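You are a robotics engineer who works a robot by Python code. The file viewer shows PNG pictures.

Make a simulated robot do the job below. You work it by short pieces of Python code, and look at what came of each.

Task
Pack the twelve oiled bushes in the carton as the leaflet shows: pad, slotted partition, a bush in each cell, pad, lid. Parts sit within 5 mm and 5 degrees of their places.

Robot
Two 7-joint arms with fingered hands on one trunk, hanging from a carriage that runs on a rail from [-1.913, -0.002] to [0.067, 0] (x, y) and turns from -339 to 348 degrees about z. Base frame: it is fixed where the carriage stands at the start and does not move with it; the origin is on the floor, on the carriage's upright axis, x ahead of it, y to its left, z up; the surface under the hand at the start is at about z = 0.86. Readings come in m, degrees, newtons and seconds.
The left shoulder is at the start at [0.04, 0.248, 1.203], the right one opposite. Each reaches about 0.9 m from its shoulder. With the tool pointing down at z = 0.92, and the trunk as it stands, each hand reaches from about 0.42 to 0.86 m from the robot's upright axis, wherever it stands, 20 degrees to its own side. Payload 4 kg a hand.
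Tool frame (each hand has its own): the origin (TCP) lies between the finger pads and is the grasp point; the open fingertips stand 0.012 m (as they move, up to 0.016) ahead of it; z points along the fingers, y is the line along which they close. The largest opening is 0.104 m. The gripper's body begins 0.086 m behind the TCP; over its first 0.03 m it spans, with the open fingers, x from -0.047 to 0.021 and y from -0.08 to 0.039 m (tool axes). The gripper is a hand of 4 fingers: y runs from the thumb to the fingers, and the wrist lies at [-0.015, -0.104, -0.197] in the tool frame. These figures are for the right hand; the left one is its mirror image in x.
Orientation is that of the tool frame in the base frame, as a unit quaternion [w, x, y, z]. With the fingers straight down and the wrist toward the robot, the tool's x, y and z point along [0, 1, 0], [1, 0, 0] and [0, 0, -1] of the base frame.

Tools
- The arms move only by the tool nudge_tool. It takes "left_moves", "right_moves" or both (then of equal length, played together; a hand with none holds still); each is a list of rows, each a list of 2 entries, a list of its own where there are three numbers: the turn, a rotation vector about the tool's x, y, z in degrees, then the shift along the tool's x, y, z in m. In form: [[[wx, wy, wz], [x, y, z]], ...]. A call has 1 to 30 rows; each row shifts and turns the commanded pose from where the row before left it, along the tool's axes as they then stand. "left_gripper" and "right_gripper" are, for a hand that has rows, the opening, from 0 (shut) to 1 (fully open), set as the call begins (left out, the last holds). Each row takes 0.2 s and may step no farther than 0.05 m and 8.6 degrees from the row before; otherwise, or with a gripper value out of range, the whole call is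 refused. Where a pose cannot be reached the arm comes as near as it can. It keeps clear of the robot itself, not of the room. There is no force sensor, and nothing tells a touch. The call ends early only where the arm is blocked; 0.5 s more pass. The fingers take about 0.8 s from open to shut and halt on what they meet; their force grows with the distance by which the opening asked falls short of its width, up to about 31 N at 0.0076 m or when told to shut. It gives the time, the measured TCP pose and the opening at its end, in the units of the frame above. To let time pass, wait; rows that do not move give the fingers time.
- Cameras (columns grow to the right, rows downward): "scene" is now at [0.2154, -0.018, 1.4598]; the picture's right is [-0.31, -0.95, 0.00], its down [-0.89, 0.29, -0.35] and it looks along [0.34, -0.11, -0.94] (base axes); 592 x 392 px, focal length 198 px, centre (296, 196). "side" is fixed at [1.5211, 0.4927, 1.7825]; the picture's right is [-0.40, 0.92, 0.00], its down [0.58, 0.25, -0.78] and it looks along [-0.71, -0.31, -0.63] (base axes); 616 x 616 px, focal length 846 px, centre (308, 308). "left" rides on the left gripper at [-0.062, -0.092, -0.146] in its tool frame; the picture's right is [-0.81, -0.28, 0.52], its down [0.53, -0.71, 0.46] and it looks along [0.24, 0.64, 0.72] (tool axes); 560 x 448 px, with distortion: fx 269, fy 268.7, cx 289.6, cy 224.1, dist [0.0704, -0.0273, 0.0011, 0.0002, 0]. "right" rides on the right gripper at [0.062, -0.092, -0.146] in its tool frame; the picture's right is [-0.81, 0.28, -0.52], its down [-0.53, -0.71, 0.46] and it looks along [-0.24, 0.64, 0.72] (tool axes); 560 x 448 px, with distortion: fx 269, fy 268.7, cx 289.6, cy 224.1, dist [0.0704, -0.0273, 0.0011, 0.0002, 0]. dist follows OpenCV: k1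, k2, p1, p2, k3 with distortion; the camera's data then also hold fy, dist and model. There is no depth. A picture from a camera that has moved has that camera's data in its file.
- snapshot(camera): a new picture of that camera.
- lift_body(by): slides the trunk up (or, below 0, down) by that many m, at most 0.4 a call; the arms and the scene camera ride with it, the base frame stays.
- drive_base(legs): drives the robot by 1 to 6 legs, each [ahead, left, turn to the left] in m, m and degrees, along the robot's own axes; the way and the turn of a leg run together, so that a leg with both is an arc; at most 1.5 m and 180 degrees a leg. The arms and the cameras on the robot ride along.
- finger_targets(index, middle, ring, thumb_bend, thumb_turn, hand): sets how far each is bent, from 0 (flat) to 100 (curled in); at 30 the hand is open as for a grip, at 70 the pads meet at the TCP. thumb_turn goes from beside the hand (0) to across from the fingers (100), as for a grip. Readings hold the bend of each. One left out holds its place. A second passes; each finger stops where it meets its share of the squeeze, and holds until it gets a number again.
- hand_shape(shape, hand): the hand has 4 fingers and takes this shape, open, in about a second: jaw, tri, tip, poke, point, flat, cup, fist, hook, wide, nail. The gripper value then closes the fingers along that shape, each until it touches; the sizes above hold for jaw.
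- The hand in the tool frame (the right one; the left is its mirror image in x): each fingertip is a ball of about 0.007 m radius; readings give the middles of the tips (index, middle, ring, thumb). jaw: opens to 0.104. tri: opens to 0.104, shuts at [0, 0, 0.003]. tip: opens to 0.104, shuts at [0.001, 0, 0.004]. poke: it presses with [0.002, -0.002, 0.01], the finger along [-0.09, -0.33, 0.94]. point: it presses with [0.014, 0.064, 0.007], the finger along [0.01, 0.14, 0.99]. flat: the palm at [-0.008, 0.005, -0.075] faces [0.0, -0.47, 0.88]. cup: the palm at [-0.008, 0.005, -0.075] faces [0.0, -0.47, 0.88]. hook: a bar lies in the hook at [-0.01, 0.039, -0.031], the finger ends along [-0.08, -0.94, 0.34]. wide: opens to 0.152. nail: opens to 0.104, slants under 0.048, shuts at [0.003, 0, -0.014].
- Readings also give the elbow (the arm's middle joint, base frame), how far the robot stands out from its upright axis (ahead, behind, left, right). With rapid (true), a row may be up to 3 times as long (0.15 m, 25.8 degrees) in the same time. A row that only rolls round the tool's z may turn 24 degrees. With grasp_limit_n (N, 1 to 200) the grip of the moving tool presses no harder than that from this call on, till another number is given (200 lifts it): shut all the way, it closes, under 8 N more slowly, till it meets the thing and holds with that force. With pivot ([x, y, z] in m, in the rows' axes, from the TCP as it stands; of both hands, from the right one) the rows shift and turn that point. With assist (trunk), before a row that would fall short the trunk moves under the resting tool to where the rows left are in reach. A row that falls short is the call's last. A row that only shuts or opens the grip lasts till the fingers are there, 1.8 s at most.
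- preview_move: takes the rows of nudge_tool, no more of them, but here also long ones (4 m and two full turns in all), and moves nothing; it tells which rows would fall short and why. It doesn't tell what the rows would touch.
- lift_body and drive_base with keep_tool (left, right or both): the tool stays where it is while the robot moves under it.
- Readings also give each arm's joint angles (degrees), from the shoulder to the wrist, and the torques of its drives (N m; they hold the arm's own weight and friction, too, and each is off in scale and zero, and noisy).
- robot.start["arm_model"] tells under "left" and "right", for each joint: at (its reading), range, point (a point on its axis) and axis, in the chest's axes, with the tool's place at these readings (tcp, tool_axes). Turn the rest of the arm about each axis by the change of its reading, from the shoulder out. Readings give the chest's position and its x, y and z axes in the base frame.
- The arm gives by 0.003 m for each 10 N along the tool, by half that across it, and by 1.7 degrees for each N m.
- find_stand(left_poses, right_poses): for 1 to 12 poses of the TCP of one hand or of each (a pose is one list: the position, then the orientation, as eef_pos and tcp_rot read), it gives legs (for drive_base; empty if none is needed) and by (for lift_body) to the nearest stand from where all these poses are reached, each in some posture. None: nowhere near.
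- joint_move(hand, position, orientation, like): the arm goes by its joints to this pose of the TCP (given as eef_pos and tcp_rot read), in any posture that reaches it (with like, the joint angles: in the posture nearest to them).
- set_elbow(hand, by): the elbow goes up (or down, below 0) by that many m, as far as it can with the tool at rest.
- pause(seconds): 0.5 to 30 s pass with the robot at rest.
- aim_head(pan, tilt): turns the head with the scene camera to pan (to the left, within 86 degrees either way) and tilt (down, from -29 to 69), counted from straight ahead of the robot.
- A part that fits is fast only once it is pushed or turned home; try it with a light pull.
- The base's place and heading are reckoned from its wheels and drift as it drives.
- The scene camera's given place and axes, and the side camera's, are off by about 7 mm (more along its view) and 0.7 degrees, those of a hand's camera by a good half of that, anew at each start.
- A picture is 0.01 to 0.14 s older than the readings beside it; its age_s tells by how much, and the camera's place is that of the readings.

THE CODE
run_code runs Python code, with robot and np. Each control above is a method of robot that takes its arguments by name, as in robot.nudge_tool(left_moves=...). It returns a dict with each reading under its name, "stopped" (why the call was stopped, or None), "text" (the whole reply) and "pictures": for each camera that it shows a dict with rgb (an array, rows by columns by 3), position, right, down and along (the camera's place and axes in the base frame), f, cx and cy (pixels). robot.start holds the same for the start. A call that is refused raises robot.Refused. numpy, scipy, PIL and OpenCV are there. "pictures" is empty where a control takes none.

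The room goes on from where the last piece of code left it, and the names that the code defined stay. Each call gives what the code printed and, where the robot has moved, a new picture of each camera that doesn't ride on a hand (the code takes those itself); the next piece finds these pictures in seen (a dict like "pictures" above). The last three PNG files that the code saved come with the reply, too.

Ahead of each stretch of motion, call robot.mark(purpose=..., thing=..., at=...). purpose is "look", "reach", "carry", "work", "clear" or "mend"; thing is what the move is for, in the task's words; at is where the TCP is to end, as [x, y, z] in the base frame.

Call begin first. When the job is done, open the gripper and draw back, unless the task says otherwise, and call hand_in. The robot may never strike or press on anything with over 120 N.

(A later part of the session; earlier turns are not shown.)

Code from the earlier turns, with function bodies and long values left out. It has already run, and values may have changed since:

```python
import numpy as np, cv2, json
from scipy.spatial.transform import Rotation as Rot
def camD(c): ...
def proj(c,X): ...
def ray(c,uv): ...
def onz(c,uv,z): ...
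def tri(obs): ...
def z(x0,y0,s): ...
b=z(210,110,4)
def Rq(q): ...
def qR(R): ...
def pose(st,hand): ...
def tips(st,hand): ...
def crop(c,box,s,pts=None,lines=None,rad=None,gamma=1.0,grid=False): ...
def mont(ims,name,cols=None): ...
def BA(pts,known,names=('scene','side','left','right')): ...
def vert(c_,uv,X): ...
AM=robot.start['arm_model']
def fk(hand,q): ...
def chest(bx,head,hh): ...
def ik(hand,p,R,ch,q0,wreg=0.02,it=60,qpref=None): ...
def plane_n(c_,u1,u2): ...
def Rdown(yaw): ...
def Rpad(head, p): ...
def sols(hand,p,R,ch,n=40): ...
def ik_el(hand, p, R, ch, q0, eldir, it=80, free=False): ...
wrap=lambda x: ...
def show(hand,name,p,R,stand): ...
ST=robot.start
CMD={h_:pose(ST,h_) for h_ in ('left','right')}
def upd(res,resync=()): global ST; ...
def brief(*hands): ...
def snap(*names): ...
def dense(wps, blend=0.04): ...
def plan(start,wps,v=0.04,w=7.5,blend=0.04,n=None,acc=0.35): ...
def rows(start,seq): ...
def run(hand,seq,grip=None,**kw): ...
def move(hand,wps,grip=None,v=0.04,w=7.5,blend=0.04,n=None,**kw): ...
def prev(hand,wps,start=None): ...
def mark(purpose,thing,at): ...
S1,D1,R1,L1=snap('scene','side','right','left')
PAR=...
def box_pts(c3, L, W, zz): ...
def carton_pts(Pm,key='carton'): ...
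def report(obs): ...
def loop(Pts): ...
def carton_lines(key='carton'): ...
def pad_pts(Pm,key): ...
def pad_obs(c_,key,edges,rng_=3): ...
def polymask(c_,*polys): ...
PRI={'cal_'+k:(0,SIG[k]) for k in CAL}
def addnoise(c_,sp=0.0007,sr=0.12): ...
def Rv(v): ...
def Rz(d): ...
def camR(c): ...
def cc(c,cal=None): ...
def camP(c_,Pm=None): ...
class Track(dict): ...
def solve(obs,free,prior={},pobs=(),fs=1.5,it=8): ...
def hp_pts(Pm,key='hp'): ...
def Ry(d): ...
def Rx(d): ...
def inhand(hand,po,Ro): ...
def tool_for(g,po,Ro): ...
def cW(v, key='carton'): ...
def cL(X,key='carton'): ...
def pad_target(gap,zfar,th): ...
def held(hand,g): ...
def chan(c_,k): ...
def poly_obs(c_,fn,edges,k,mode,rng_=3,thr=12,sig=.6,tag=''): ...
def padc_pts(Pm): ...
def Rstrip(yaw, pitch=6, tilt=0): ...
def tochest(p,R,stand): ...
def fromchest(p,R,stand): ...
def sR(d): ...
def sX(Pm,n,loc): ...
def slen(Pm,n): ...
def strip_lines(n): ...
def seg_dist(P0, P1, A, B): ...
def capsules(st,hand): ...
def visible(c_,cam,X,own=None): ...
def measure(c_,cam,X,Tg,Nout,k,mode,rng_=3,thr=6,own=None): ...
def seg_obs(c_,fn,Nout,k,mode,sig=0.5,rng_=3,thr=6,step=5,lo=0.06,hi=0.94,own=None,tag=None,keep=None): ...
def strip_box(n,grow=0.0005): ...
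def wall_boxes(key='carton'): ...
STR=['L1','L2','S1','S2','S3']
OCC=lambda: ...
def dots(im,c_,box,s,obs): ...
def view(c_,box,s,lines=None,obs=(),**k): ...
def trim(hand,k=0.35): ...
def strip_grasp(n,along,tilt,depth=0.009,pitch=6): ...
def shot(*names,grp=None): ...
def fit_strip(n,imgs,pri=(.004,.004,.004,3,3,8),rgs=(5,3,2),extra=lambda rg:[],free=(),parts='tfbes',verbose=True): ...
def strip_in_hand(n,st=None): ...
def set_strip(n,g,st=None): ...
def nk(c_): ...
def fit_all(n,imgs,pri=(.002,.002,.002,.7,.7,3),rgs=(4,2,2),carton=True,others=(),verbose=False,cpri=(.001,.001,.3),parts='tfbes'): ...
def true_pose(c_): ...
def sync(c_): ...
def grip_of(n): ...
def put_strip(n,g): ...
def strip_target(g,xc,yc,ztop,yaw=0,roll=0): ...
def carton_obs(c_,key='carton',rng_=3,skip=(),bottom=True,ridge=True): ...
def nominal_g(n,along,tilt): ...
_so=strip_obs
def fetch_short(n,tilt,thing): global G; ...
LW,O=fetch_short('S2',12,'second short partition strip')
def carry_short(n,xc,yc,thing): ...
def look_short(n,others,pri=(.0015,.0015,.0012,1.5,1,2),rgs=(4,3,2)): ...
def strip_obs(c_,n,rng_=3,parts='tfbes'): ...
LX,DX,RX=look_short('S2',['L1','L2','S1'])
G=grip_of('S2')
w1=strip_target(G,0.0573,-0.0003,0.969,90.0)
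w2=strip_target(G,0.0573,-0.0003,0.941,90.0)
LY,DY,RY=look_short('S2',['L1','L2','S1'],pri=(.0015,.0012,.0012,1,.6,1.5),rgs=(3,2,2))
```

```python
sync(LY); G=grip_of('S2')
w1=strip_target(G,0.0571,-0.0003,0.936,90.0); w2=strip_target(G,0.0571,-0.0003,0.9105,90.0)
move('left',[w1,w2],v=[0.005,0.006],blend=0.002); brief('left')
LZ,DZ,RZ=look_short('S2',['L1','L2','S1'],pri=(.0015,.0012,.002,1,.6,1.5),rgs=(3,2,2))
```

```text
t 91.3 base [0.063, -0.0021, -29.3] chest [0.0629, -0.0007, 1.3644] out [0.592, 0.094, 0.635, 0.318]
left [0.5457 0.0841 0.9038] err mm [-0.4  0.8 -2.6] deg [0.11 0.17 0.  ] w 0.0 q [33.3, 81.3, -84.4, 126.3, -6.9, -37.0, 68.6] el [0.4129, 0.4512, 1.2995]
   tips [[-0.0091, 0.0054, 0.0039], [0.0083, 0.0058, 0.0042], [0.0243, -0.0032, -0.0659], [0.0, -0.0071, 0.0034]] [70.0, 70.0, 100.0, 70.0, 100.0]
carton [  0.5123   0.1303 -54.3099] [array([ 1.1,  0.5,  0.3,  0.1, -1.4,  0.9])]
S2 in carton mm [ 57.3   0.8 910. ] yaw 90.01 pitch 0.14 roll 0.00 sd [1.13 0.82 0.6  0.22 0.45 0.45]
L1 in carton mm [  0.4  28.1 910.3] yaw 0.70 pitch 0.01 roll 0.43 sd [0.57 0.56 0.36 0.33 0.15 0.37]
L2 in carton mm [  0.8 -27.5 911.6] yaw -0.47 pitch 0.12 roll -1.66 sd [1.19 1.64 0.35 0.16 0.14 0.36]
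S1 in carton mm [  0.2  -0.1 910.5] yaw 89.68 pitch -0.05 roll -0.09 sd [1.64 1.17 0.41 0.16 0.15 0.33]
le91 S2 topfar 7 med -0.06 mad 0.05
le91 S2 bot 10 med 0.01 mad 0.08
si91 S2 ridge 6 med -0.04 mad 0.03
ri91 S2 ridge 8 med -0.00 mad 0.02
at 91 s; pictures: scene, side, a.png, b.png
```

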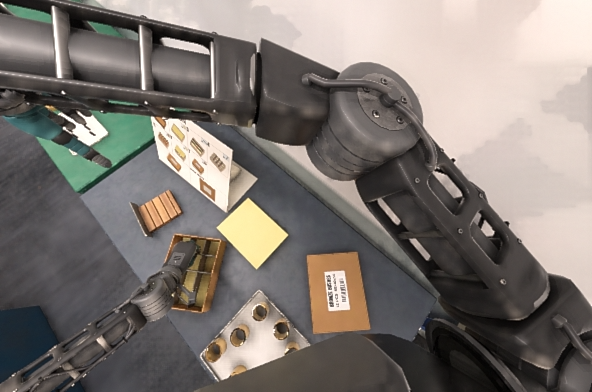

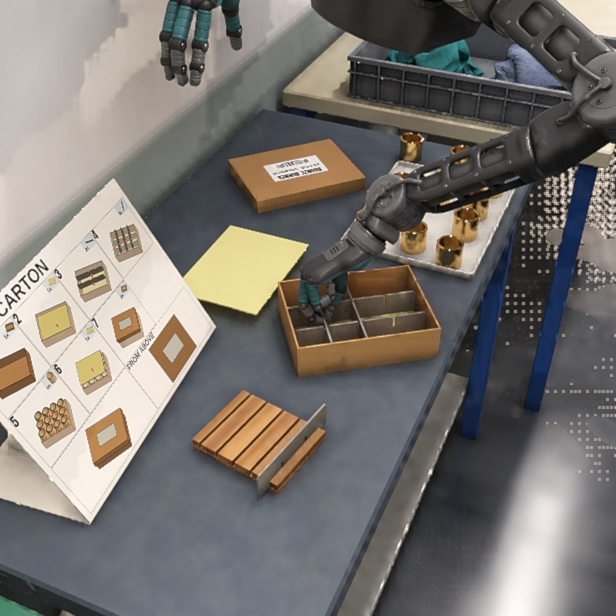

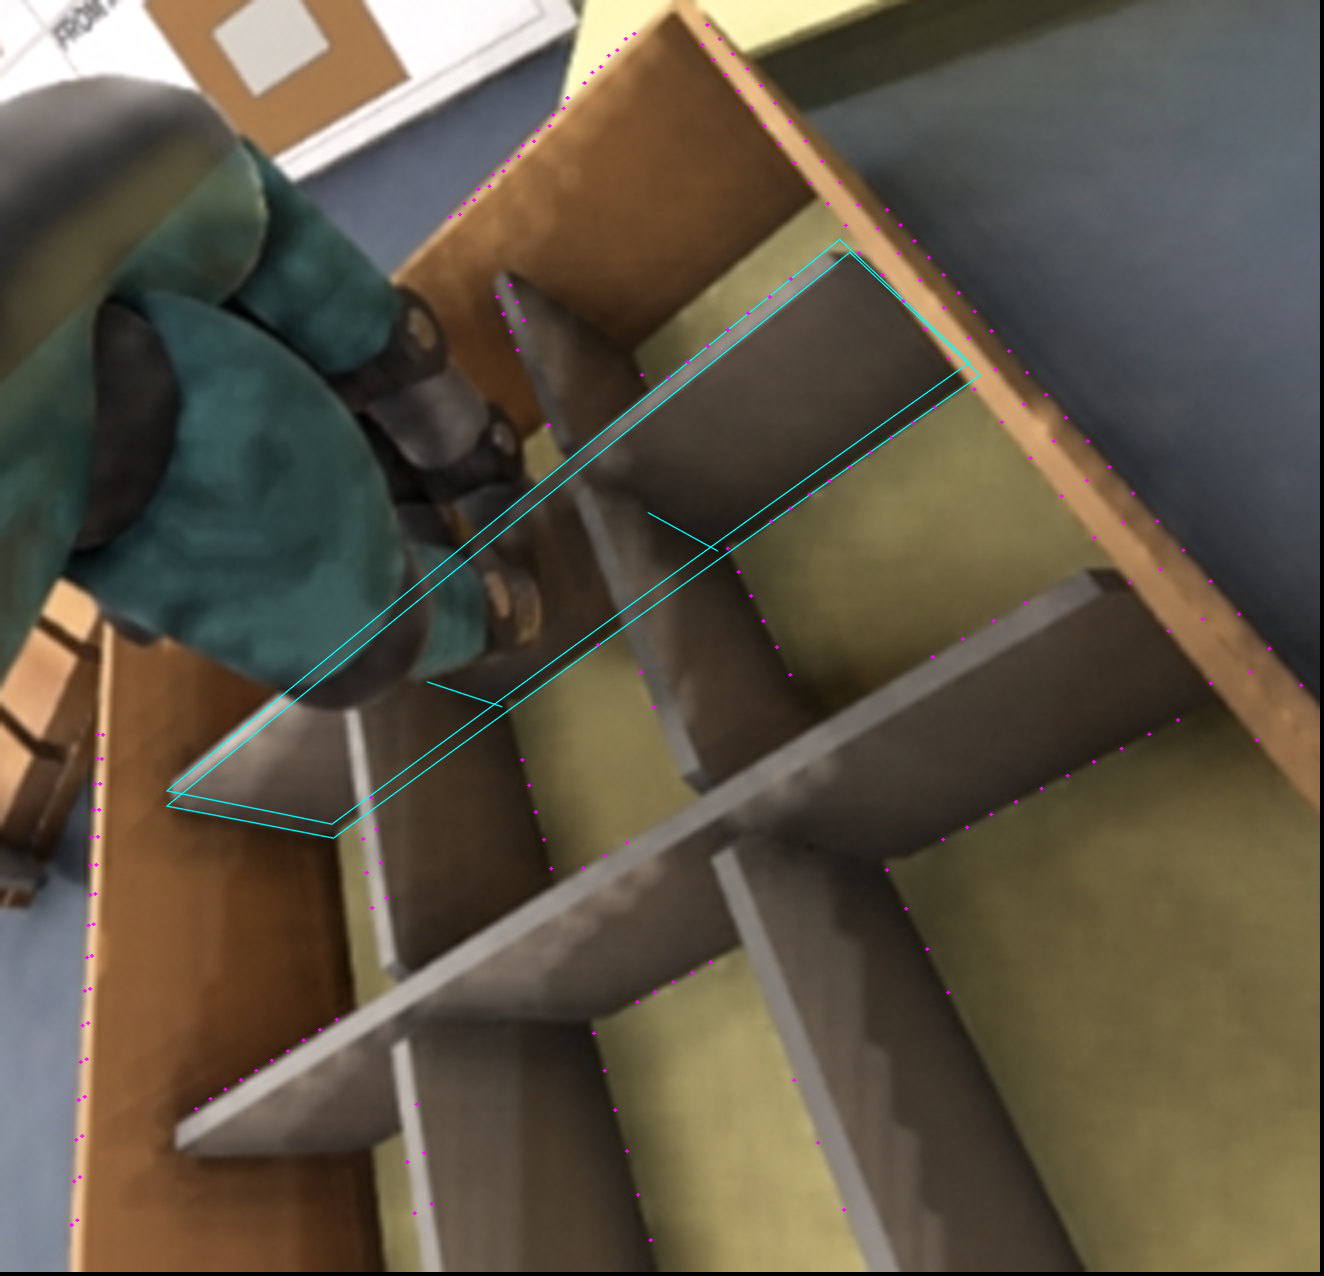

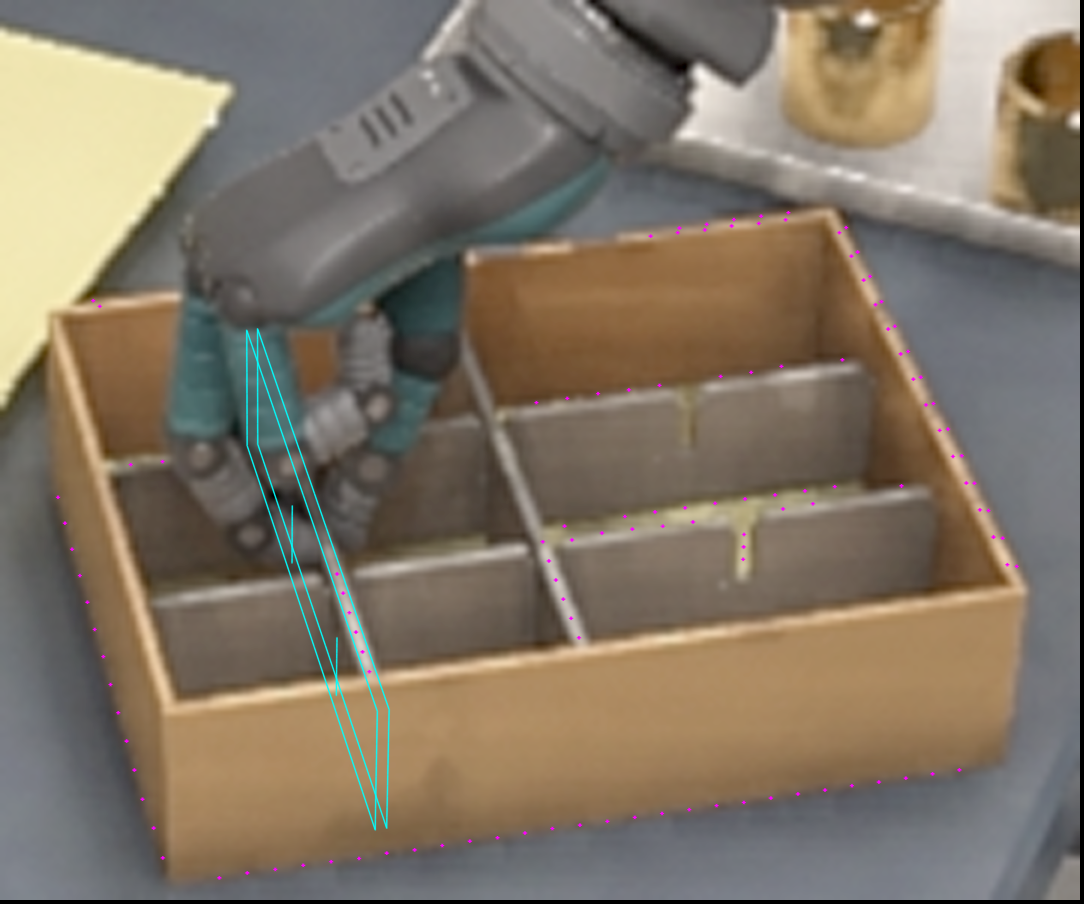

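```python
Dc=camP(D1)
BU={k:PAR['X_'+k][:2].copy() for k in ['b%d'%i for i in range(1,9)]}
BU['b9']=onz(Dc,b(960,230),0.915)[0,:2];BU['b10']=onz(Dc,b(1135,248),0.915)[0,:2];BU['b11']=onz(Dc,b(807,110),0.9125)[0,:2];BU['b12']=onz(Dc,b(1008,163),0.9125)[0,:2]
print(BU)
CELLS=[(i,j) for i in (1.5,.5,-.5,-1.5) for j in (1,0,-1)]
def cellW(c,z=0.93): return cW([c[0]*.057,c[1]*.057,z])
def qual(p,R,stand,q0=[30,70,-70,100,60,-60,0]):
    q,e,J=ik_el('left',p,R,chest(*stand),q0,(0.1,1,-0.2),it=45); lim=np.array(AM['left']['range'])
    return q,e,np.minimum(q-lim[:,0],lim[:,1]-q).min()
for stand,bs,cs in [((-.19,-29.3,.2),['b1','b3','b4','b5','b6','b8'],[(1.5,1),(.5,1),(1.5,0),(-1.5,1),(1.5,-1)]),((-.33,-29.3,.2),['b7','b9','b10','b11','b12'],[(-.5,0),(.5,-1),(-1.5,0),(-1.5,-1)])]:
    print(stand)
    for k in bs:
        print(k,' | '.join('%d:%s m%d%s'%(y,np.round(q[3:]).astype(int),m,' E' if e>.002 else '') for y in (-9,-54,-100,-140) for q,e,m in [qual(np.r_[BU[k],.95],Rdown(y),stand)]))
    for c_ in cs:
        print(c_,' | '.join('%d:%s m%d%s'%(y,np.round(q[3:]).astype(int),m,' E' if e>.002 else '') for y in (36,-9,-54) for q,e,m in [qual(cellW(c_),Rdown(y),stand)]))
```

```text
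{'b1': array([0.2433, 0.0502]), 'b2': array([0.244 , 0.1406]), 'b3': array([0.269 , 0.2169]), 'b4': array([0.1588, 0.0387]), 'b5': array([0.167 , 0.2183]), 'b6': array([0.0883, 0.0625]), 'b7': array([0.079 , 0.1384]), 'b8': array([0.0883, 0.2178]), 'b9': array([0.0103, 0.1392]), 'b10': array([-0.0076,  0.2261]), 'b11': array([-0.0863,  0.0244]), 'b12': array([-0.0725,  0.1412])}
(-0.19, -29.3, 0.2)
b1 -9:[132  -3 -77  82] m11 | -54:[129  24 -42  33] m14 | -100:[117  81 -46 -48] m26 | -140:[106  94 -72 -86] m37
b3 -9:[132  -6 -48 110] m11 | -54:[123  33  -9  31] m21 | -100:[110 132 -33 -97] m31 | -140:[ 102  118  -63 -114] m42
b4 -9:[138 -16 -84  85] m5 | -54:[138   6 -47  42] m5 | -100:[129  64 -42 -35] m14 | -140:[119  84 -68 -77] m24
b5 -9:[142 -24 -60 121] m2 | -54:[135 -11 -12  63] m9 | -100:[125 112 -30 -87] m15 | -140:[ 119  115  -49 -112] m24
b6 -9:[142 -30 -85  88] m1 | -54:[143 -13 -48  54] m1 E | -100:[138  46 -30 -16] m6 | -140:[130  76 -63 -73] m13
b8 -9:[143 -38 -74 128] m1 E | -54:[140 -46 -19  87] m1 E | -100:[134  17   7  10] m10 | -140:[ 130  103  -42 -105] m13
(1.5, 1) 36:[ 53  27 -69  91] m46 | -9:[ 62  41 -42  44] m59 | -54:[ 41 102 -41 -49] m39
(0.5, 1) 36:[ 68  25 -71  93] m43 | -9:[ 73  39 -42  46] m70 | -54:[ 56  99 -39 -46] m54
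(1.5, 0) 36:[ 65  23 -76  97] m38 | -9:[ 74  32 -48  55] m67 | -54:[ 61  87 -37 -31] m58
(-1.5, 1) 36:[ 89  24 -71  96] m44 | -9:[ 89  38 -37  48] m54 | -54:[ 73 105 -36 -50] m59
(1.5, -1) 36:[ 74  21 -83 102] m31 | -9:[ 84  26 -54  62] m60 | -54:[ 74  73 -37 -14] m69
(-0.33, -29.3, 0.2)
b7 -9:[138  -6 -66 102] m5 | -54:[133  -5 -24  74] m11 | -100:[121 109 -24 -70] m22 | -140:[112 102 -64 -97] m31
b9 -9:[143 -19 -72 103] m1 E | -54:[140 -23 -32  85] m4 | -100:[131  90 -16 -55] m13 | -140:[124 102 -49 -93] m20
b10 -9:[143 -32 -64 125] m1 E | -54:[137 -28 -13  74] m7 | -100:[129 106 -30 -87] m10 | -140:[ 124  110  -47 -111] m19
b11 -9:[139 -37 -91  85] m4 | -54:[143 -18 -56  49] m1 E | -100:[140  37 -43 -18] m4 | -140:[132  67 -65 -64] m12
b12 -9:[143 -37 -78 102] m1 E | -54:[143 -40 -45  93] m1 E | -100:[140  37 -11 -10] m4 | -140:[134  89 -38 -83] m9
(-0.5, 0) 36:[ 46  30 -62  84] m44 | -9:[ 53  52 -36  31] m51 | -54:[ 10 108 -50 -74] m8
(0.5, -1) 36:[ 44  27 -66  89] m41 | -9:[ 55  42 -41  42] m53 | -54:[ 31 103 -42 -54] m29
(-1.5, 0) 36:[ 62  29 -65  87] m50 | -9:[ 65  50 -36  34] m63 | -54:[ 40 111 -45 -63] m38
(-1.5, -1) 36:[ 75  25 -72  94] m43 | -9:[ 79  38 -41  47] m65 | -54:[ 62  99 -39 -45] m60
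at 91 s; pictures: none, as the robot has not moved
```

```python
for stand in [(-.15,-29.3,.32)]:
    for k in BU:
        print(k,' | '.join('%d:%s m%d%s'%(y,np.round(q).astype(int),m,' E' if e>.002 else '') for y in (-9,-54,-100) for q,e,m in [qual(np.r_[BU[k],.95],Rdown(y),stand)]))
    for c_ in CELLS:
        print(c_,' | '.join('%d:%s m%d%s'%(y,np.round(q).astype(int),m,' E' if e>.002 else '') for y in (36,-9,-54) for q,e,m in [qual(cellW(c_),Rdown(y),stand)]))
    print(qual(np.array([.36,-.09,.896]),Rpad(14,24),stand,[31,-1,-95,84,4,-91,-72]),qual(np.array([.48,.21,.955]),Rpad(-40,16),stand,[55,60,-97,110,44,-44,-156]))
```

```text
b1 -9:[-10  48 -50 115 -18 -66  90] m29 | -54:[-15  56 -40 113   4 -32  41] m30 | -100:[ -5  57 -40 104  75 -36 -56] m40
b2 -9:[-26  58 -37 118 -20 -56  95] m25 | -54:[-31  66 -29 114  -2 -19  51] m30 | -100:[-20  66 -30 104  94 -31 -76] m40
b3 -9:[-39  67 -25 116 -21 -45 102] m26 | -54:[-44  75 -19 108 -26  -8  80] m22 | -100:[ -22   75  -31   97  123  -30 -102] m40
b4 -9:[-16  43 -55 118 -29 -73  94] m25 | -54:[-21  53 -45 119 -14 -38  52] m24 | -100:[-14  56 -42 113  55 -32 -41] m30
b5 -9:[-45  66 -34 122 -37 -55 114] m20 | -54:[-36  81 -45 116 -60 -27 114] m27 | -100:[ -32   82  -39  110  140  -12 -119] m24
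b6 -9:[-25  43 -58 120 -40 -74  99] m23 | -54:[-31  53 -47 122 -30 -39  62] m21 | -100:[-23  59 -43 119  39 -26 -29] m24
b7 -9:[-36  52 -52 123 -45 -68 107] m21 | -54:[-45  62 -38 123 -45 -32  79] m20 | -100:[-23  73 -53 120  29 -10 -14] m24
b8 -9:[-47  63 -44 122 -48 -62 119] m18 | -54:[-42  77 -49 119 -66 -35 111] m23 | -100:[-35  82 -46 116  23   4  -7] m28
b9 -9:[-39  48 -59 121 -54 -73 112] m23 | -54:[-46  59 -48 122 -58 -39  85] m19 | -100:[-34  69 -50 122  -2 -13   9] m21
b10 -9:[-48  58 -57 119 -61 -70 126] m18 | -54:[-49  70 -54 118 -76 -43 110] m17 | -100:[-54  75 -38 119 -89  -7  93] m11
b11 -9:[-33  25 -71 108 -61 -83 105] m31 | -54:[-35  38 -66 116 -57 -52  71] m27 | -100:[-30  45 -60 121  -9 -32   2] m23
b12 -9:[-41  42 -67 115 -64 -78 116] m24 | -54:[-46  54 -59 118 -70 -46  90] m19 | -100:[-43  62 -53 122 -29 -17  25] m21
(1.5, 1) 36:[ 44  27 -63  36  19 -55  96] m33 | -9:[ 37  39 -60  48  32 -29  50] m45 | -54:[ 47  27 -52  10 113 -38 -79] m8
(1.5, 0) 36:[ 39  30 -62  51  15 -65 103] m49 | -9:[ 32  41 -58  62  20 -37  63] m59 | -54:[ 36  41 -59  47  97 -27 -46] m45
(1.5, -1) 36:[ 36  30 -62  61  12 -72 108] m42 | -9:[ 28  41 -57  71  12 -44  70] m63 | -54:[ 30  44 -57  62  75 -25 -23] m59
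(0.5, 1) 36:[ 35  39 -60  55  17 -60 100] m53 | -9:[ 28  47 -54  61  27 -30  55] m59 | -54:[ 35  45 -56  41 112 -31 -65] m39
(0.5, 0) 36:[ 31  39 -59  66  13 -68 105] m47 | -9:[ 22  48 -53  73  17 -37  66] m70 | -54:[ 27  49 -53  60  94 -25 -43] m57
(0.5, -1) 36:[ 27  38 -58  74  10 -75 110] m40 | -9:[ 18  48 -52  81   9 -44  73] m62 | -54:[ 21  51 -51  72  72 -23 -20] m69
(-0.5, 1) 36:[ 26  47 -54  67  15 -61 102] m53 | -9:[ 17  54 -47  70  24 -29  58] m68 | -54:[ 24  53 -50  53 113 -29 -64] m50
(-0.5, 0) 36:[ 22  47 -53  77  11 -69 107] m46 | -9:[ 11  54 -46  81  14 -36  68] m63 | -54:[ 16  56 -46  68  95 -23 -45] m66
(-0.5, -1) 36:[ 18  45 -54  84   8 -75 112] m39 | -9:[  7  53 -46  89   6 -42  76] m54 | -54:[  9  57 -44  80  73 -21 -22] m64
(-1.5, 1) 36:[ 15  53 -48  76  14 -61 104] m54 | -9:[  5  59 -39  77  21 -27  61] m67 | -54:[ 13  59 -43  60 117 -28 -68] m47
(-1.5, 0) 36:[ 11  53 -47  85  10 -68 109] m47 | -9:[ -1  59 -37  87  10 -33  72] m57 | -54:[  4  61 -39  74 101 -21 -51] m62
(-1.5, -1) 36:[  8  51 -48  92   6 -74 114] m40 | -9:[ -5  58 -38  95   2 -40  79] m48 | -54:[ -3  62 -36  85  77 -17 -26] m58
(array([ 23.4437,  12.4917, -63.4108,  64.3174,  -1.968 , -71.141 , -76.7556]), np.float64(4.740520039820781e-16), np.float64(35.49168236080026)) (array([   6.7432,   69.5006,  -58.6723,   83.3327,   12.8656,   -4.8303, -121.846 ]), np.float64(3.2435076365203297e-14), np.float64(50.15397803854377))
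at 91 s; pictures: none, as the robot has not moved
```

```python
sync(LZ); PAR['sL2']=np.r_[cW([0.0003,-.0288,.911]),PAR['carton'][2]+.5,0,0]
mark('clear','second short partition strip',CMD['left'][0]+[0,0,.05])
run('left',[CMD['left']],grip=0.095)
LW,O=fetch_short('S3',15,'third short partition strip')
O=fit_all('S3',[LW],pri=(.001,.0015,.0007,1.2,.6,1.5),rgs=(5,4,2),carton=False,verbose=True); sync(LW); G=grip_of('S3')
print(G[0],Rot.from_matrix(G[1]).as_euler('ZYX',degrees=True))
mont([view(LW,(140,130,500,448),3,strip_lines('S3'),O)],'a.png')
```

```text
t 96.7 base [0.0631, -0.0021, -29.3] chest [0.063, -0.0007, 1.3642] out [0.613, 0.094, 0.669, 0.318]
left [0.8064 0.1509 0.9262] err mm [-2.  -2.9 -1.5] deg [-0.24  0.13 -0.42] w 0.0093 q [50.0, 59.5, -69.0, 51.2, 134.2, -57.6, -112.8] el [0.4859, 0.3541, 1.2498]
   tips [[-0.0089, 0.0129, 0.0038], [0.0087, 0.0123, 0.005], [0.0255, -0.007, -0.055], [-0.0002, -0.0119, 0.0034]] [66.0, 66.0, 95.0, 66.0, 100.0]
carton [  0.5123   0.1303 -54.3099] [array([-0.1, -0.5, -0. , -0.7,  0.2, -0.8])]
S3 in carton mm [154.5 254.6 911.5] yaw 44.08 pitch -0.03 roll -0.47 sd [0.41 0.3  0.4  0.14 0.17 0.38]
t 98.8 base [0.0631, -0.0021, -29.3] chest [0.0629, -0.0007, 1.3642] out [0.611, 0.094, 0.672, 0.318]
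left [0.8091 0.1546 0.9054] err mm [ 0.8  0.7 -0.5] deg [-0.23 -0.05  0.22] w 0.0001 q [48.7, 56.5, -68.0, 46.1, 134.6, -58.2, -115.7] el [0.4808, 0.3434, 1.2374]
   tips [[-0.0081, 0.0064, 0.0039], [0.0085, 0.0062, 0.0038], [0.0247, -0.0064, -0.0599], [-0.0001, -0.0075, 0.0024]] [70.0, 70.0, 98.0, 69.0, 100.0]
carton [  0.5123   0.1303 -54.3099] [array([-0.4, -0.4,  0. , -0.2,  0.7, -1.1])]
S3 in carton mm [154.2 255.1 911.5] yaw 44.29 pitch -0.10 roll -1.21 sd [0.41 0.53 0.29 0.18 0.18 0.42]
[ 0.0027  0.0006 -0.0054] [  -1.6375  -14.8774 -174.7845]
le99 S3 topnear 11 med -0.04 mad 0.01
le99 S3 topfar 10 med -0.02 mad 0.04
le99 S3 bot 4 med -0.02 mad 0.07
le99 S3 end-1 11 med 0.02 mad 0.34
le99 S3 end1 10 med -0.02 mad 0.09
carton [  0.5123   0.1303 -54.3099] [array([-0.1, -0.1,  0. , -0. ,  0.2, -0.2])]
S3 in carton mm [154.1 255.6 911.5] yaw 44.49 pitch -0.37 roll -1.35 sd [0.58 0.8  0.6  0.32 0.38 0.49]
[ 0.0027  0.0007 -0.0054] [  -1.763   -14.6137 -174.9139]
at 99 s; pictures: scene, side, a.png
```

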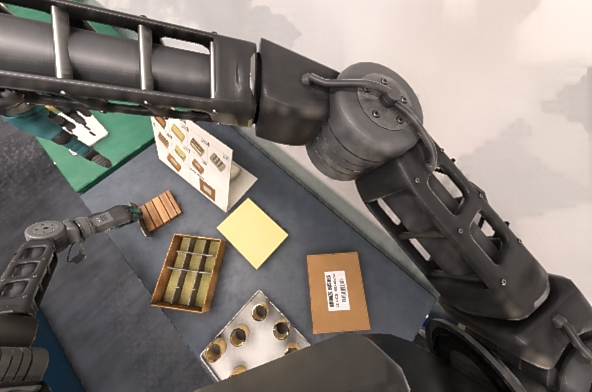

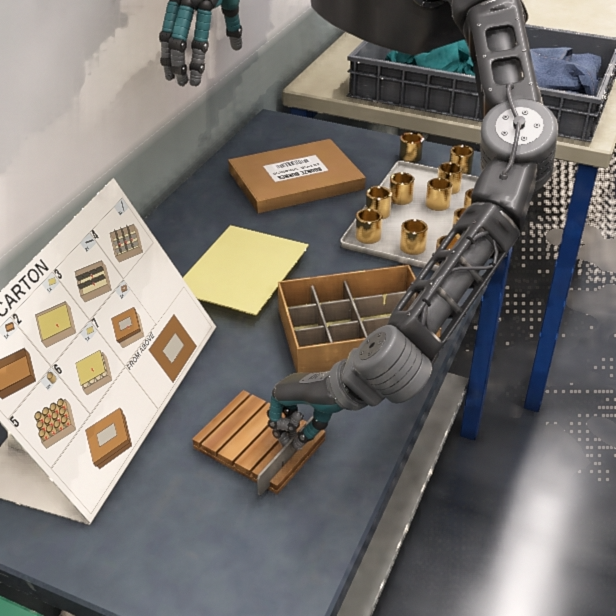

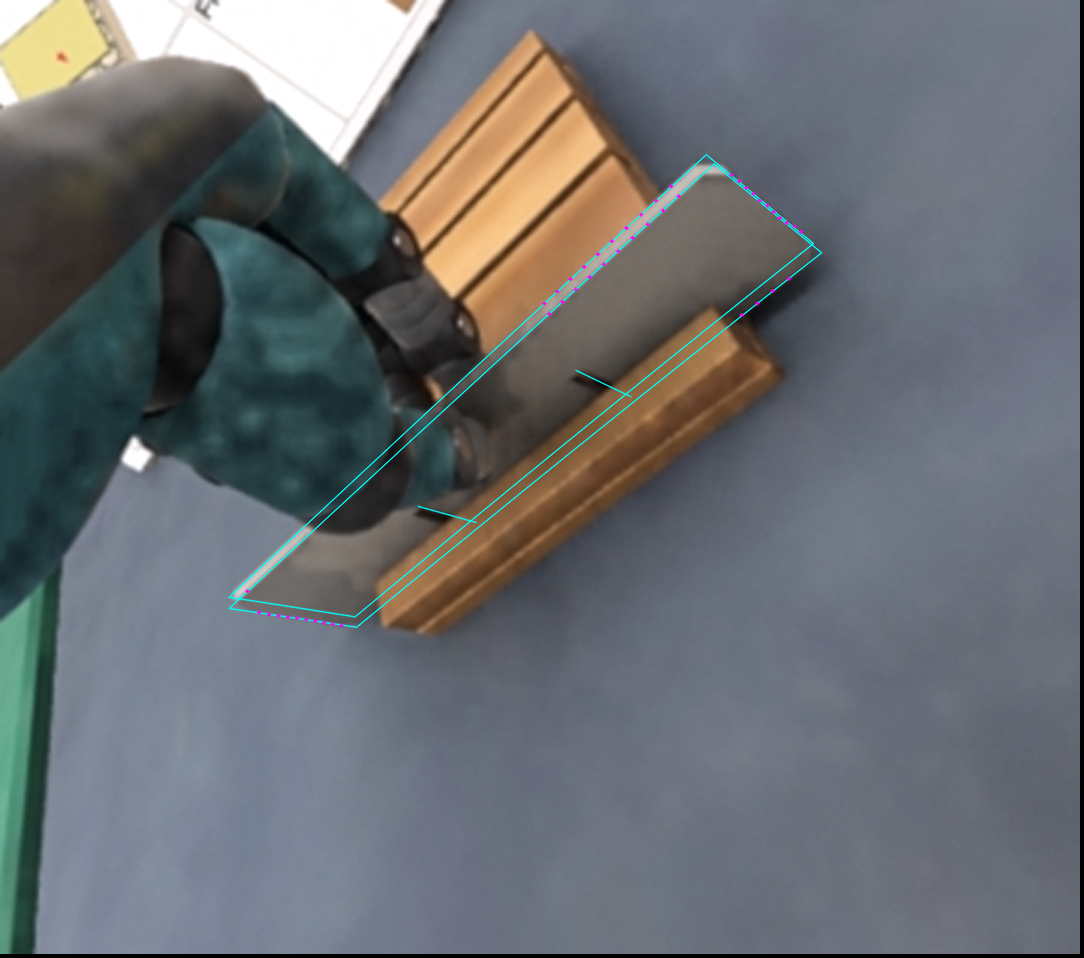

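```python
p_,R_=CMD['left']; hov=strip_target(G,-0.057,-0.0006,0.985,90.0); fin=strip_target(G,-0.057,-0.0006,0.9115,90.0)
DXB=-0.213
pre=(hov[0]-[DXB,0,0],hov[1]); print(prev('left',[(p_+[0,0,0.08],R_),pre]))
mark('carry','third short partition strip',fin[0])
move('left',[(p_+[0,0,0.08],R_),pre],v=[0.016,0.03],w=5,blend=0.035); brief('left')
hd_=np.radians(-29.25)
res=upd(robot.drive_base(legs=[[DXB*np.cos(hd_),-DXB*np.sin(hd_),0]]),('left','right')); brief('left','right')
GRP='g2'; PAR['g2']=np.zeros(6); PRI['g2']=PRI['g1']
S10,D10,L10,R10=shot('scene','side','left','right')
put_strip('S3',G)
LNS=carton_lines()+sum([strip_lines(n) for n in STR],[])
mont([view(L10,(110,60,560,448),3,LNS)],'a.png'); mont([view(R10,(0,0,560,448),2,LNS)],'b.png')
```

```text
every row is in reach
left fingertips at the last pose, as now bent (base frame): [[0.69, 0.166, 0.975], [0.703, 0.176, 0.979], [0.692, 0.19, 1.044], [0.688, 0.181, 0.978]]
t 102.3 base [0.0631, -0.0021, -29.3] chest [0.0629, -0.0007, 1.3645] out [0.592, 0.094, 0.637, 0.318]
left [0.6931 0.1755 0.9803] err mm [ 2.7 -0.3  1.3] deg [ 0.31 -0.09 -0.38] w 0.0 q [47.4, 92.2, -81.0, 112.3, 45.3, -18.4, 19.1] el [0.393, 0.4715, 1.3589]
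   tips [[-0.0081, 0.0064, 0.0039], [0.0085, 0.0062, 0.0038], [0.0247, -0.0051, -0.0658], [-0.0001, -0.0075, 0.0024]] [70.0, 70.0, 100.0, 70.0, 100.0]
t 104.2 base [-0.1472, -0.0, -29.0] chest [-0.1494, -0.0007, 1.3643] out [0.592, 0.094, 0.637, 0.318]
left [0.4793 0.1757 0.9802] err mm [0. 0. 0.] deg [0. 0. 0.] w 0.0 q [47.4, 92.2, -81.0, 112.2, 45.6, -18.4, 18.8] el [0.1811, 0.4717, 1.3558]
   tips [[-0.0081, 0.0064, 0.0039], [0.0085, 0.0062, 0.0038], [0.0247, -0.004, -0.0657], [0.0005, -0.0075, 0.0031]] [70.0, 70.0, 100.0, 70.0, 100.0]
right [ 0.4232 -0.0287  1.3582] err mm [0. 0. 0.] deg [0. 0. 0.] w 0.1036 q [105.2, -15.9, -74.8, 59.5, -110.2, 81.7, -132.5] el [0.0754, -0.2773, 1.452]
   tips [[0.0057, 0.0581, 0.003], [-0.0104, 0.0595, 0.0032], [-0.0281, 0.0599, 0.0001], [0.0003, -0.0593, 0.0011]] [30.0, 30.0, 30.0, 30.0, 97.0]
at 104 s; pictures: scene, side, a.png, b.png
```

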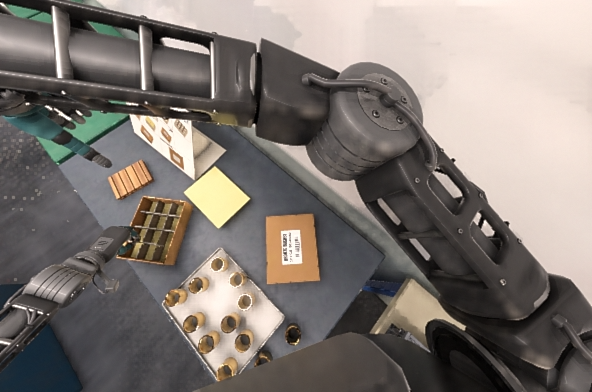

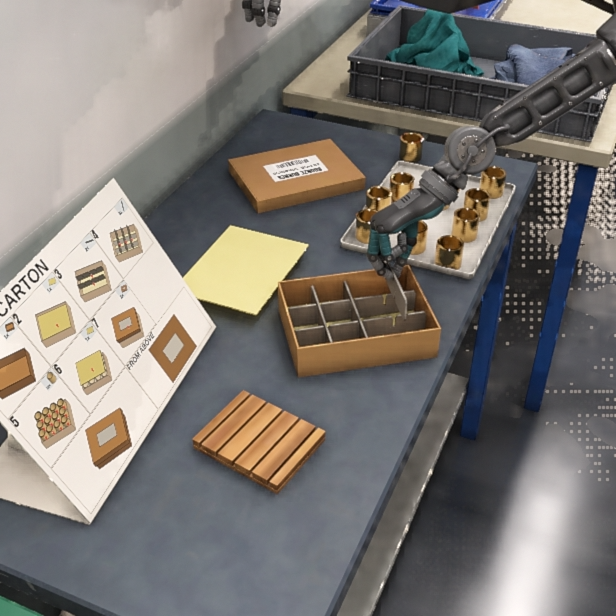

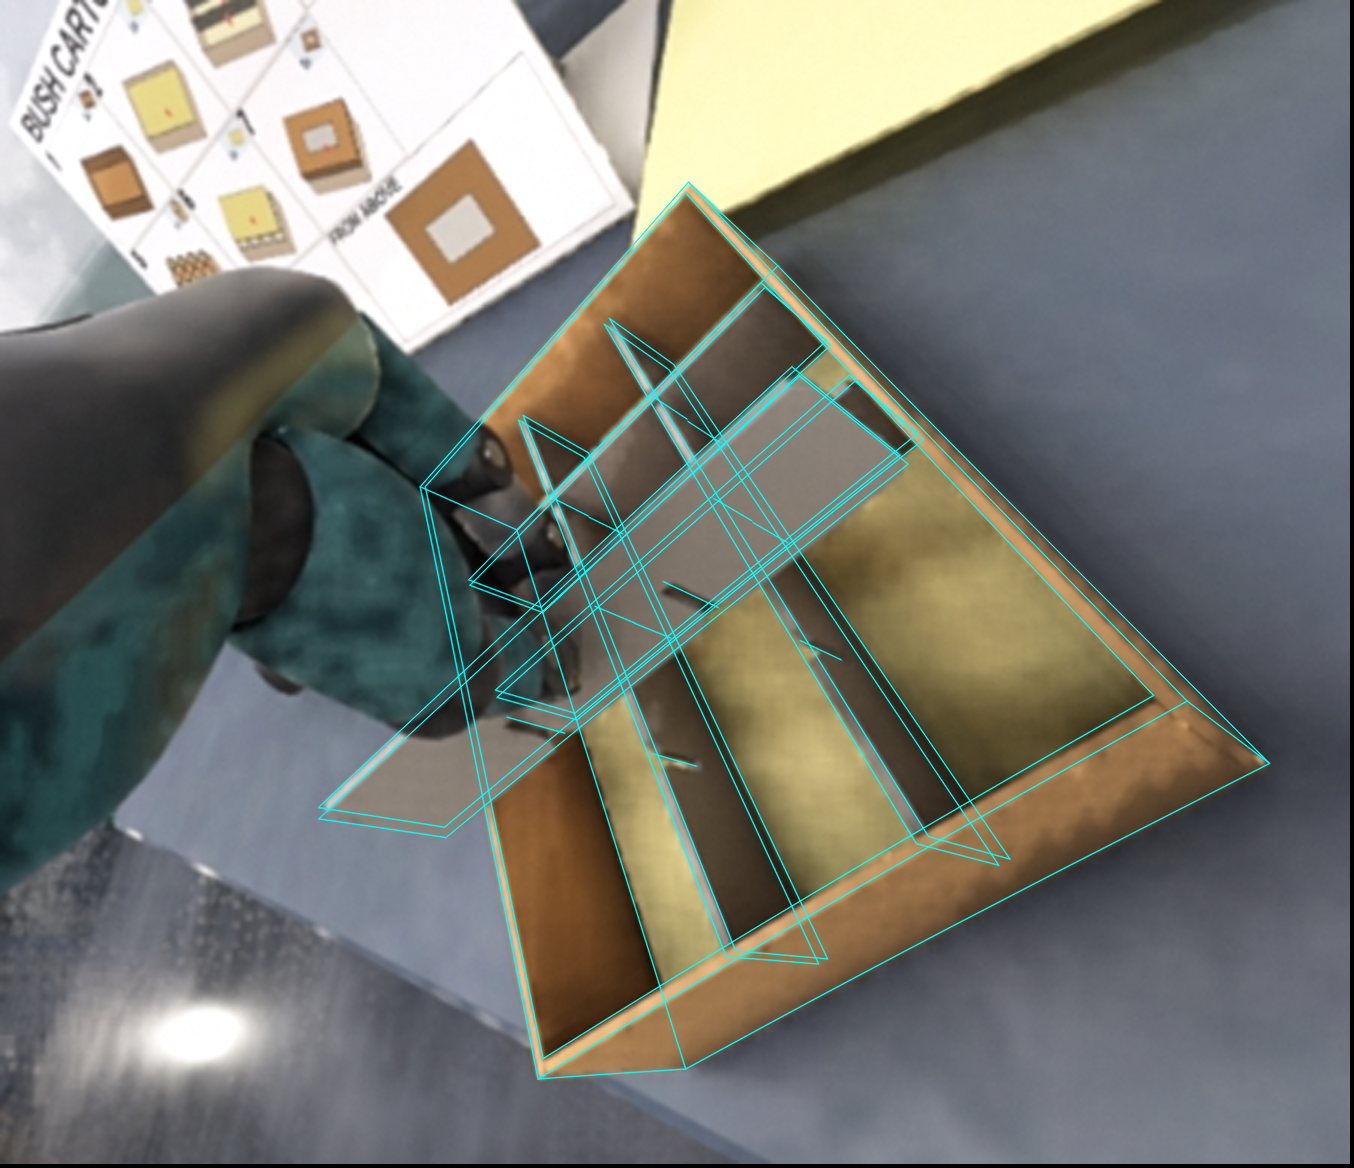

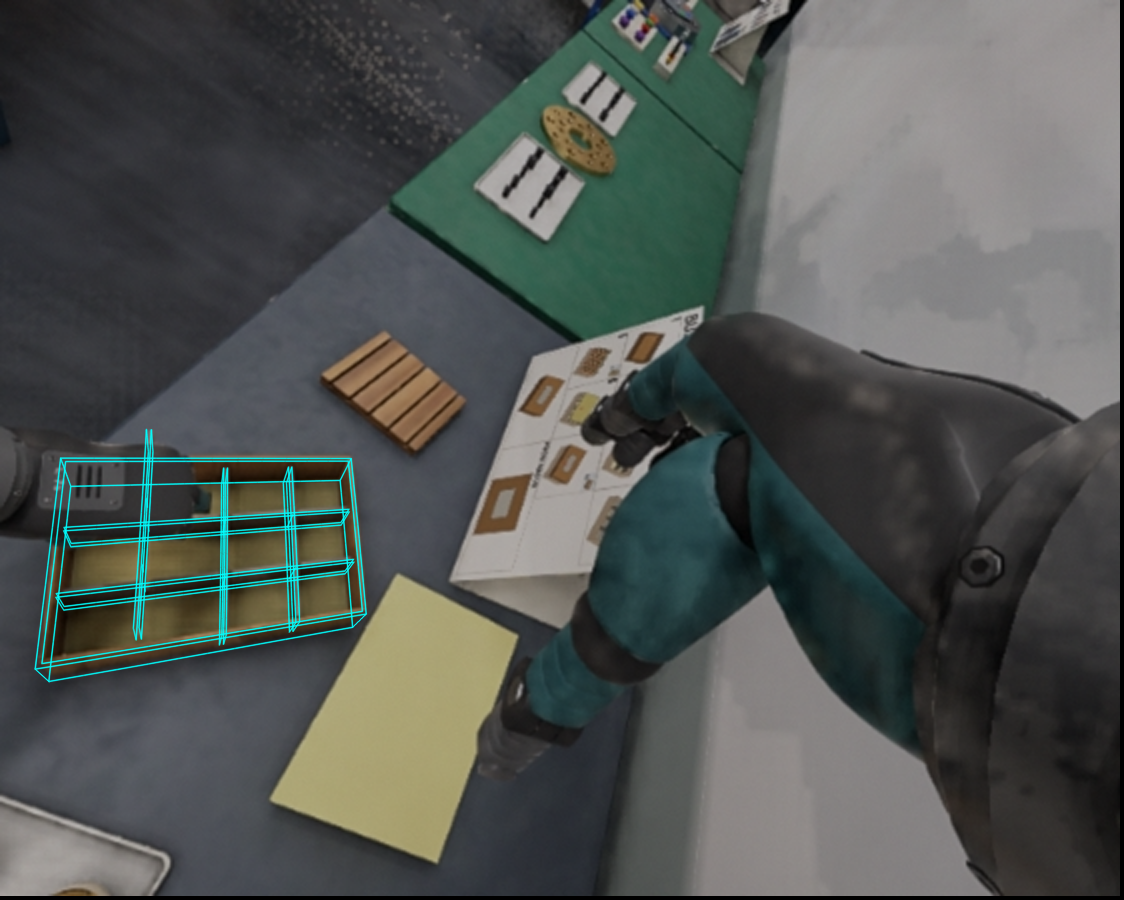

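```python
LX,DX,RX=look_short('S3',['L1','L2','S1','S2'])
```

```text
carton [  0.5128   0.1305 -54.3208] [array([ 0.6, -0.5,  0.2,  0.8,  0. ,  0.1])]
S3 in carton mm [-55.8   0.4 986.2] yaw 89.48 pitch 0.05 roll 0.79 sd [0.33 0.32 0.54 0.16 0.39 0.63]
L1 in carton mm [  0.3  27.8 910.4] yaw 0.70 pitch 0.02 roll 0.48 sd [0.54 0.55 0.4  0.21 0.14 0.43]
L2 in carton mm [  0.5 -29.2 911. ] yaw 0.50 pitch -0.02 roll 0.27 sd [0.5  0.56 0.35 0.14 0.14 0.38]
S1 in carton mm [  0.1  -0.5 910.5] yaw 89.79 pitch -0.05 roll -0.09 sd [1.64 1.18 0.49 0.3  0.15 1.  ]
S2 in carton mm [ 57.2   0.4 910.6] yaw 89.87 pitch 0.17 roll 0.00 sd [1.63 1.19 0.35 0.3  0.15 1.  ]
le104 S3 bot 20 med -0.05 mad 0.07
le104 S3 end-1 11 med -0.05 mad 0.19
le104 S3 end1 10 med -0.02 mad 0.05
si104 S3 ridge 6 med -0.07 mad 0.01
si104 S3 bot 4 med 0.09 mad 0.01
ri104 S3 ridge 4 med 0.07 mad 0.05
at 104 s; pictures: a.png, b.png
```

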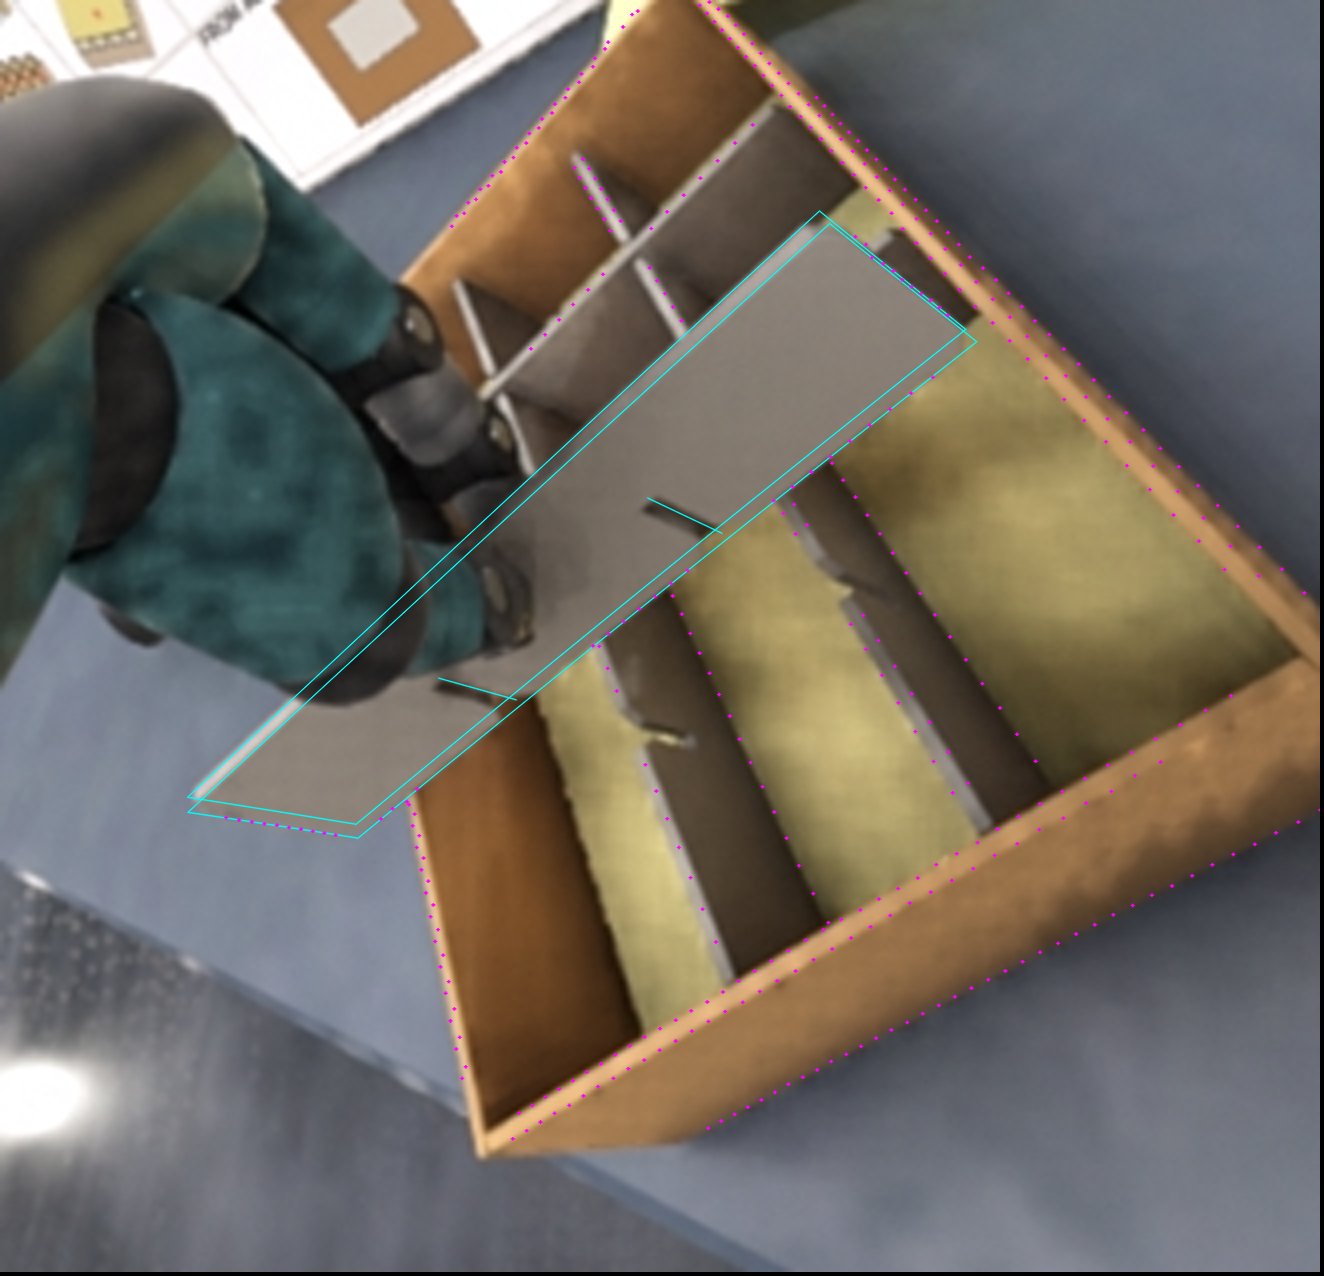

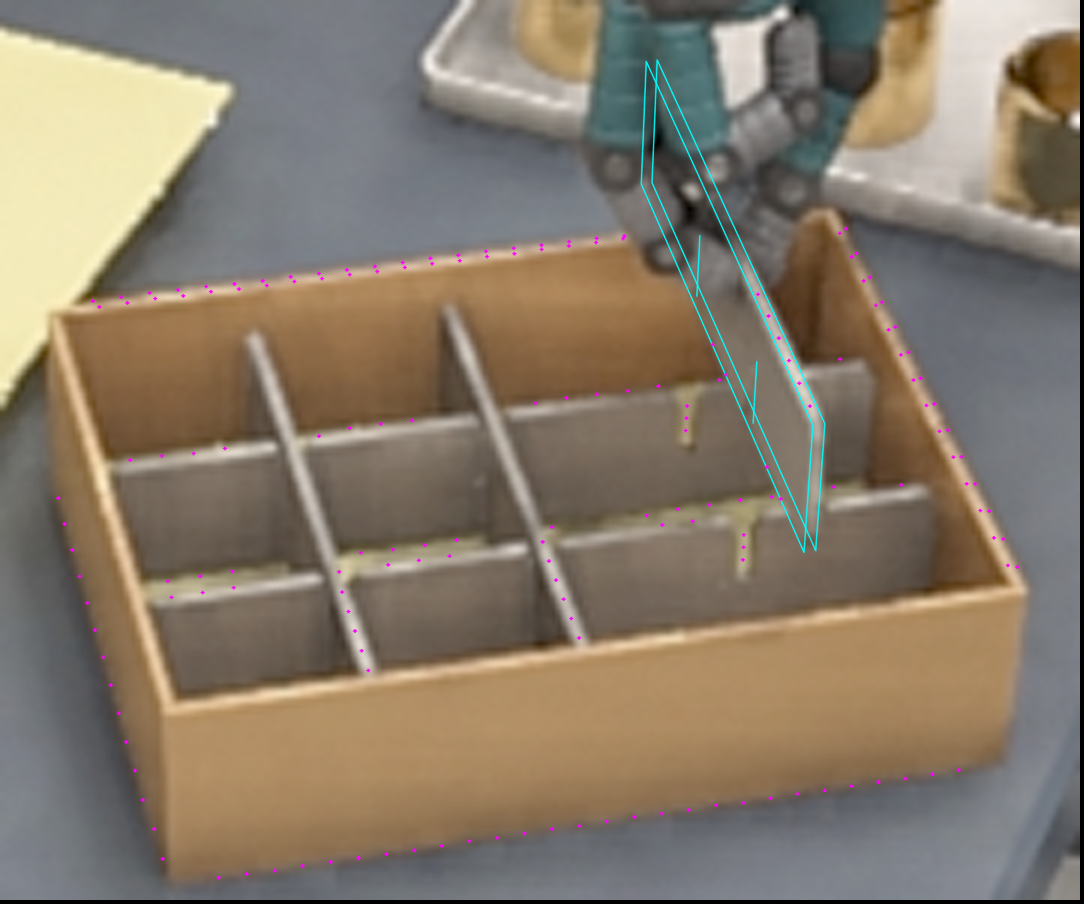

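```python
import inspect
sync(LX); G=grip_of('S3')
w1=strip_target(G,-0.0567,-0.0008,0.970,90.0); w2=strip_target(G,-0.0567,-0.0008,0.941,90.0)
print(CMD['left'][0],w1[0],w2[0])
mark('carry','short partition strip',strip_target(G,-0.0567,-0.0008,0.9105,90.0)[0])
move('left',[w1,w2],v=[0.006,0.007],blend=0.002)
brief('left')
LX,DX,RX=look_short('S3',['L1','L2','S1','S2'],pri=(.0015,.0012,.0012,1,.6,1.5),rgs=(3,2,2))
```

```text
[0.4799 0.1753 0.9804] [0.4785 0.1752 0.9642] [0.4785 0.1752 0.9352]
t 106.2 base [-0.1505, -0.0022, -29.0] chest [-0.1498, -0.0006, 1.3643] out [0.592, 0.094, 0.634, 0.318]
left [0.4772 0.1764 0.9338] err mm [-1.3  1.2 -1.4] deg [-0.23 -0.24 -0.15] w 0.0 q [44.1, 87.7, -83.6, 107.5, 25.6, -14.5, 37.1] el [0.1946, 0.461, 1.3361]
   tips [[-0.0081, 0.0064, 0.0039], [0.0085, 0.0062, 0.0038], [0.0247, -0.004, -0.0657], [0.0005, -0.0075, 0.0031]] [70.0, 70.0, 100.0, 70.0, 100.0]
carton [  0.5125   0.1303 -54.3118] [array([ 1.4, -0.1,  0.1,  2.3,  0.5,  1.3])]
S3 in carton mm [-56.4  -0.4 939.6] yaw 89.82 pitch -0.04 roll -0.80 sd [1.14 0.82 0.66 0.2  0.36 0.81]
L1 in carton mm [  0.4  27.9 910.3] yaw 0.75 pitch 0.02 roll 0.65 sd [1.23 1.63 0.39 0.22 0.14 0.43]
L2 in carton mm [  0.5 -29.2 910.9] yaw 0.55 pitch -0.05 roll 0.31 sd [1.21 1.62 0.34 0.14 0.14 0.37]
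S1 in carton mm [  0.1  -0.2 910.6] yaw 89.86 pitch -0.03 roll -0.09 sd [1.63 1.18 0.33 0.27 0.14 1.  ]
S2 in carton mm [ 57.    0.7 910.8] yaw 89.71 pitch 0.19 roll -0.83 sd [1.64 1.18 0.32 0.3  0.14 0.62]
le106 S3 bot 17 med 0.00 mad 0.07
si106 S3 ridge 7 med -0.02 mad 0.03
si106 S3 bot 2 med -0.25 mad 0.87
ri106 S3 ridge 6 med -0.03 mad 0.03
at 106 s; pictures: scene, side, a.png, b.png
```

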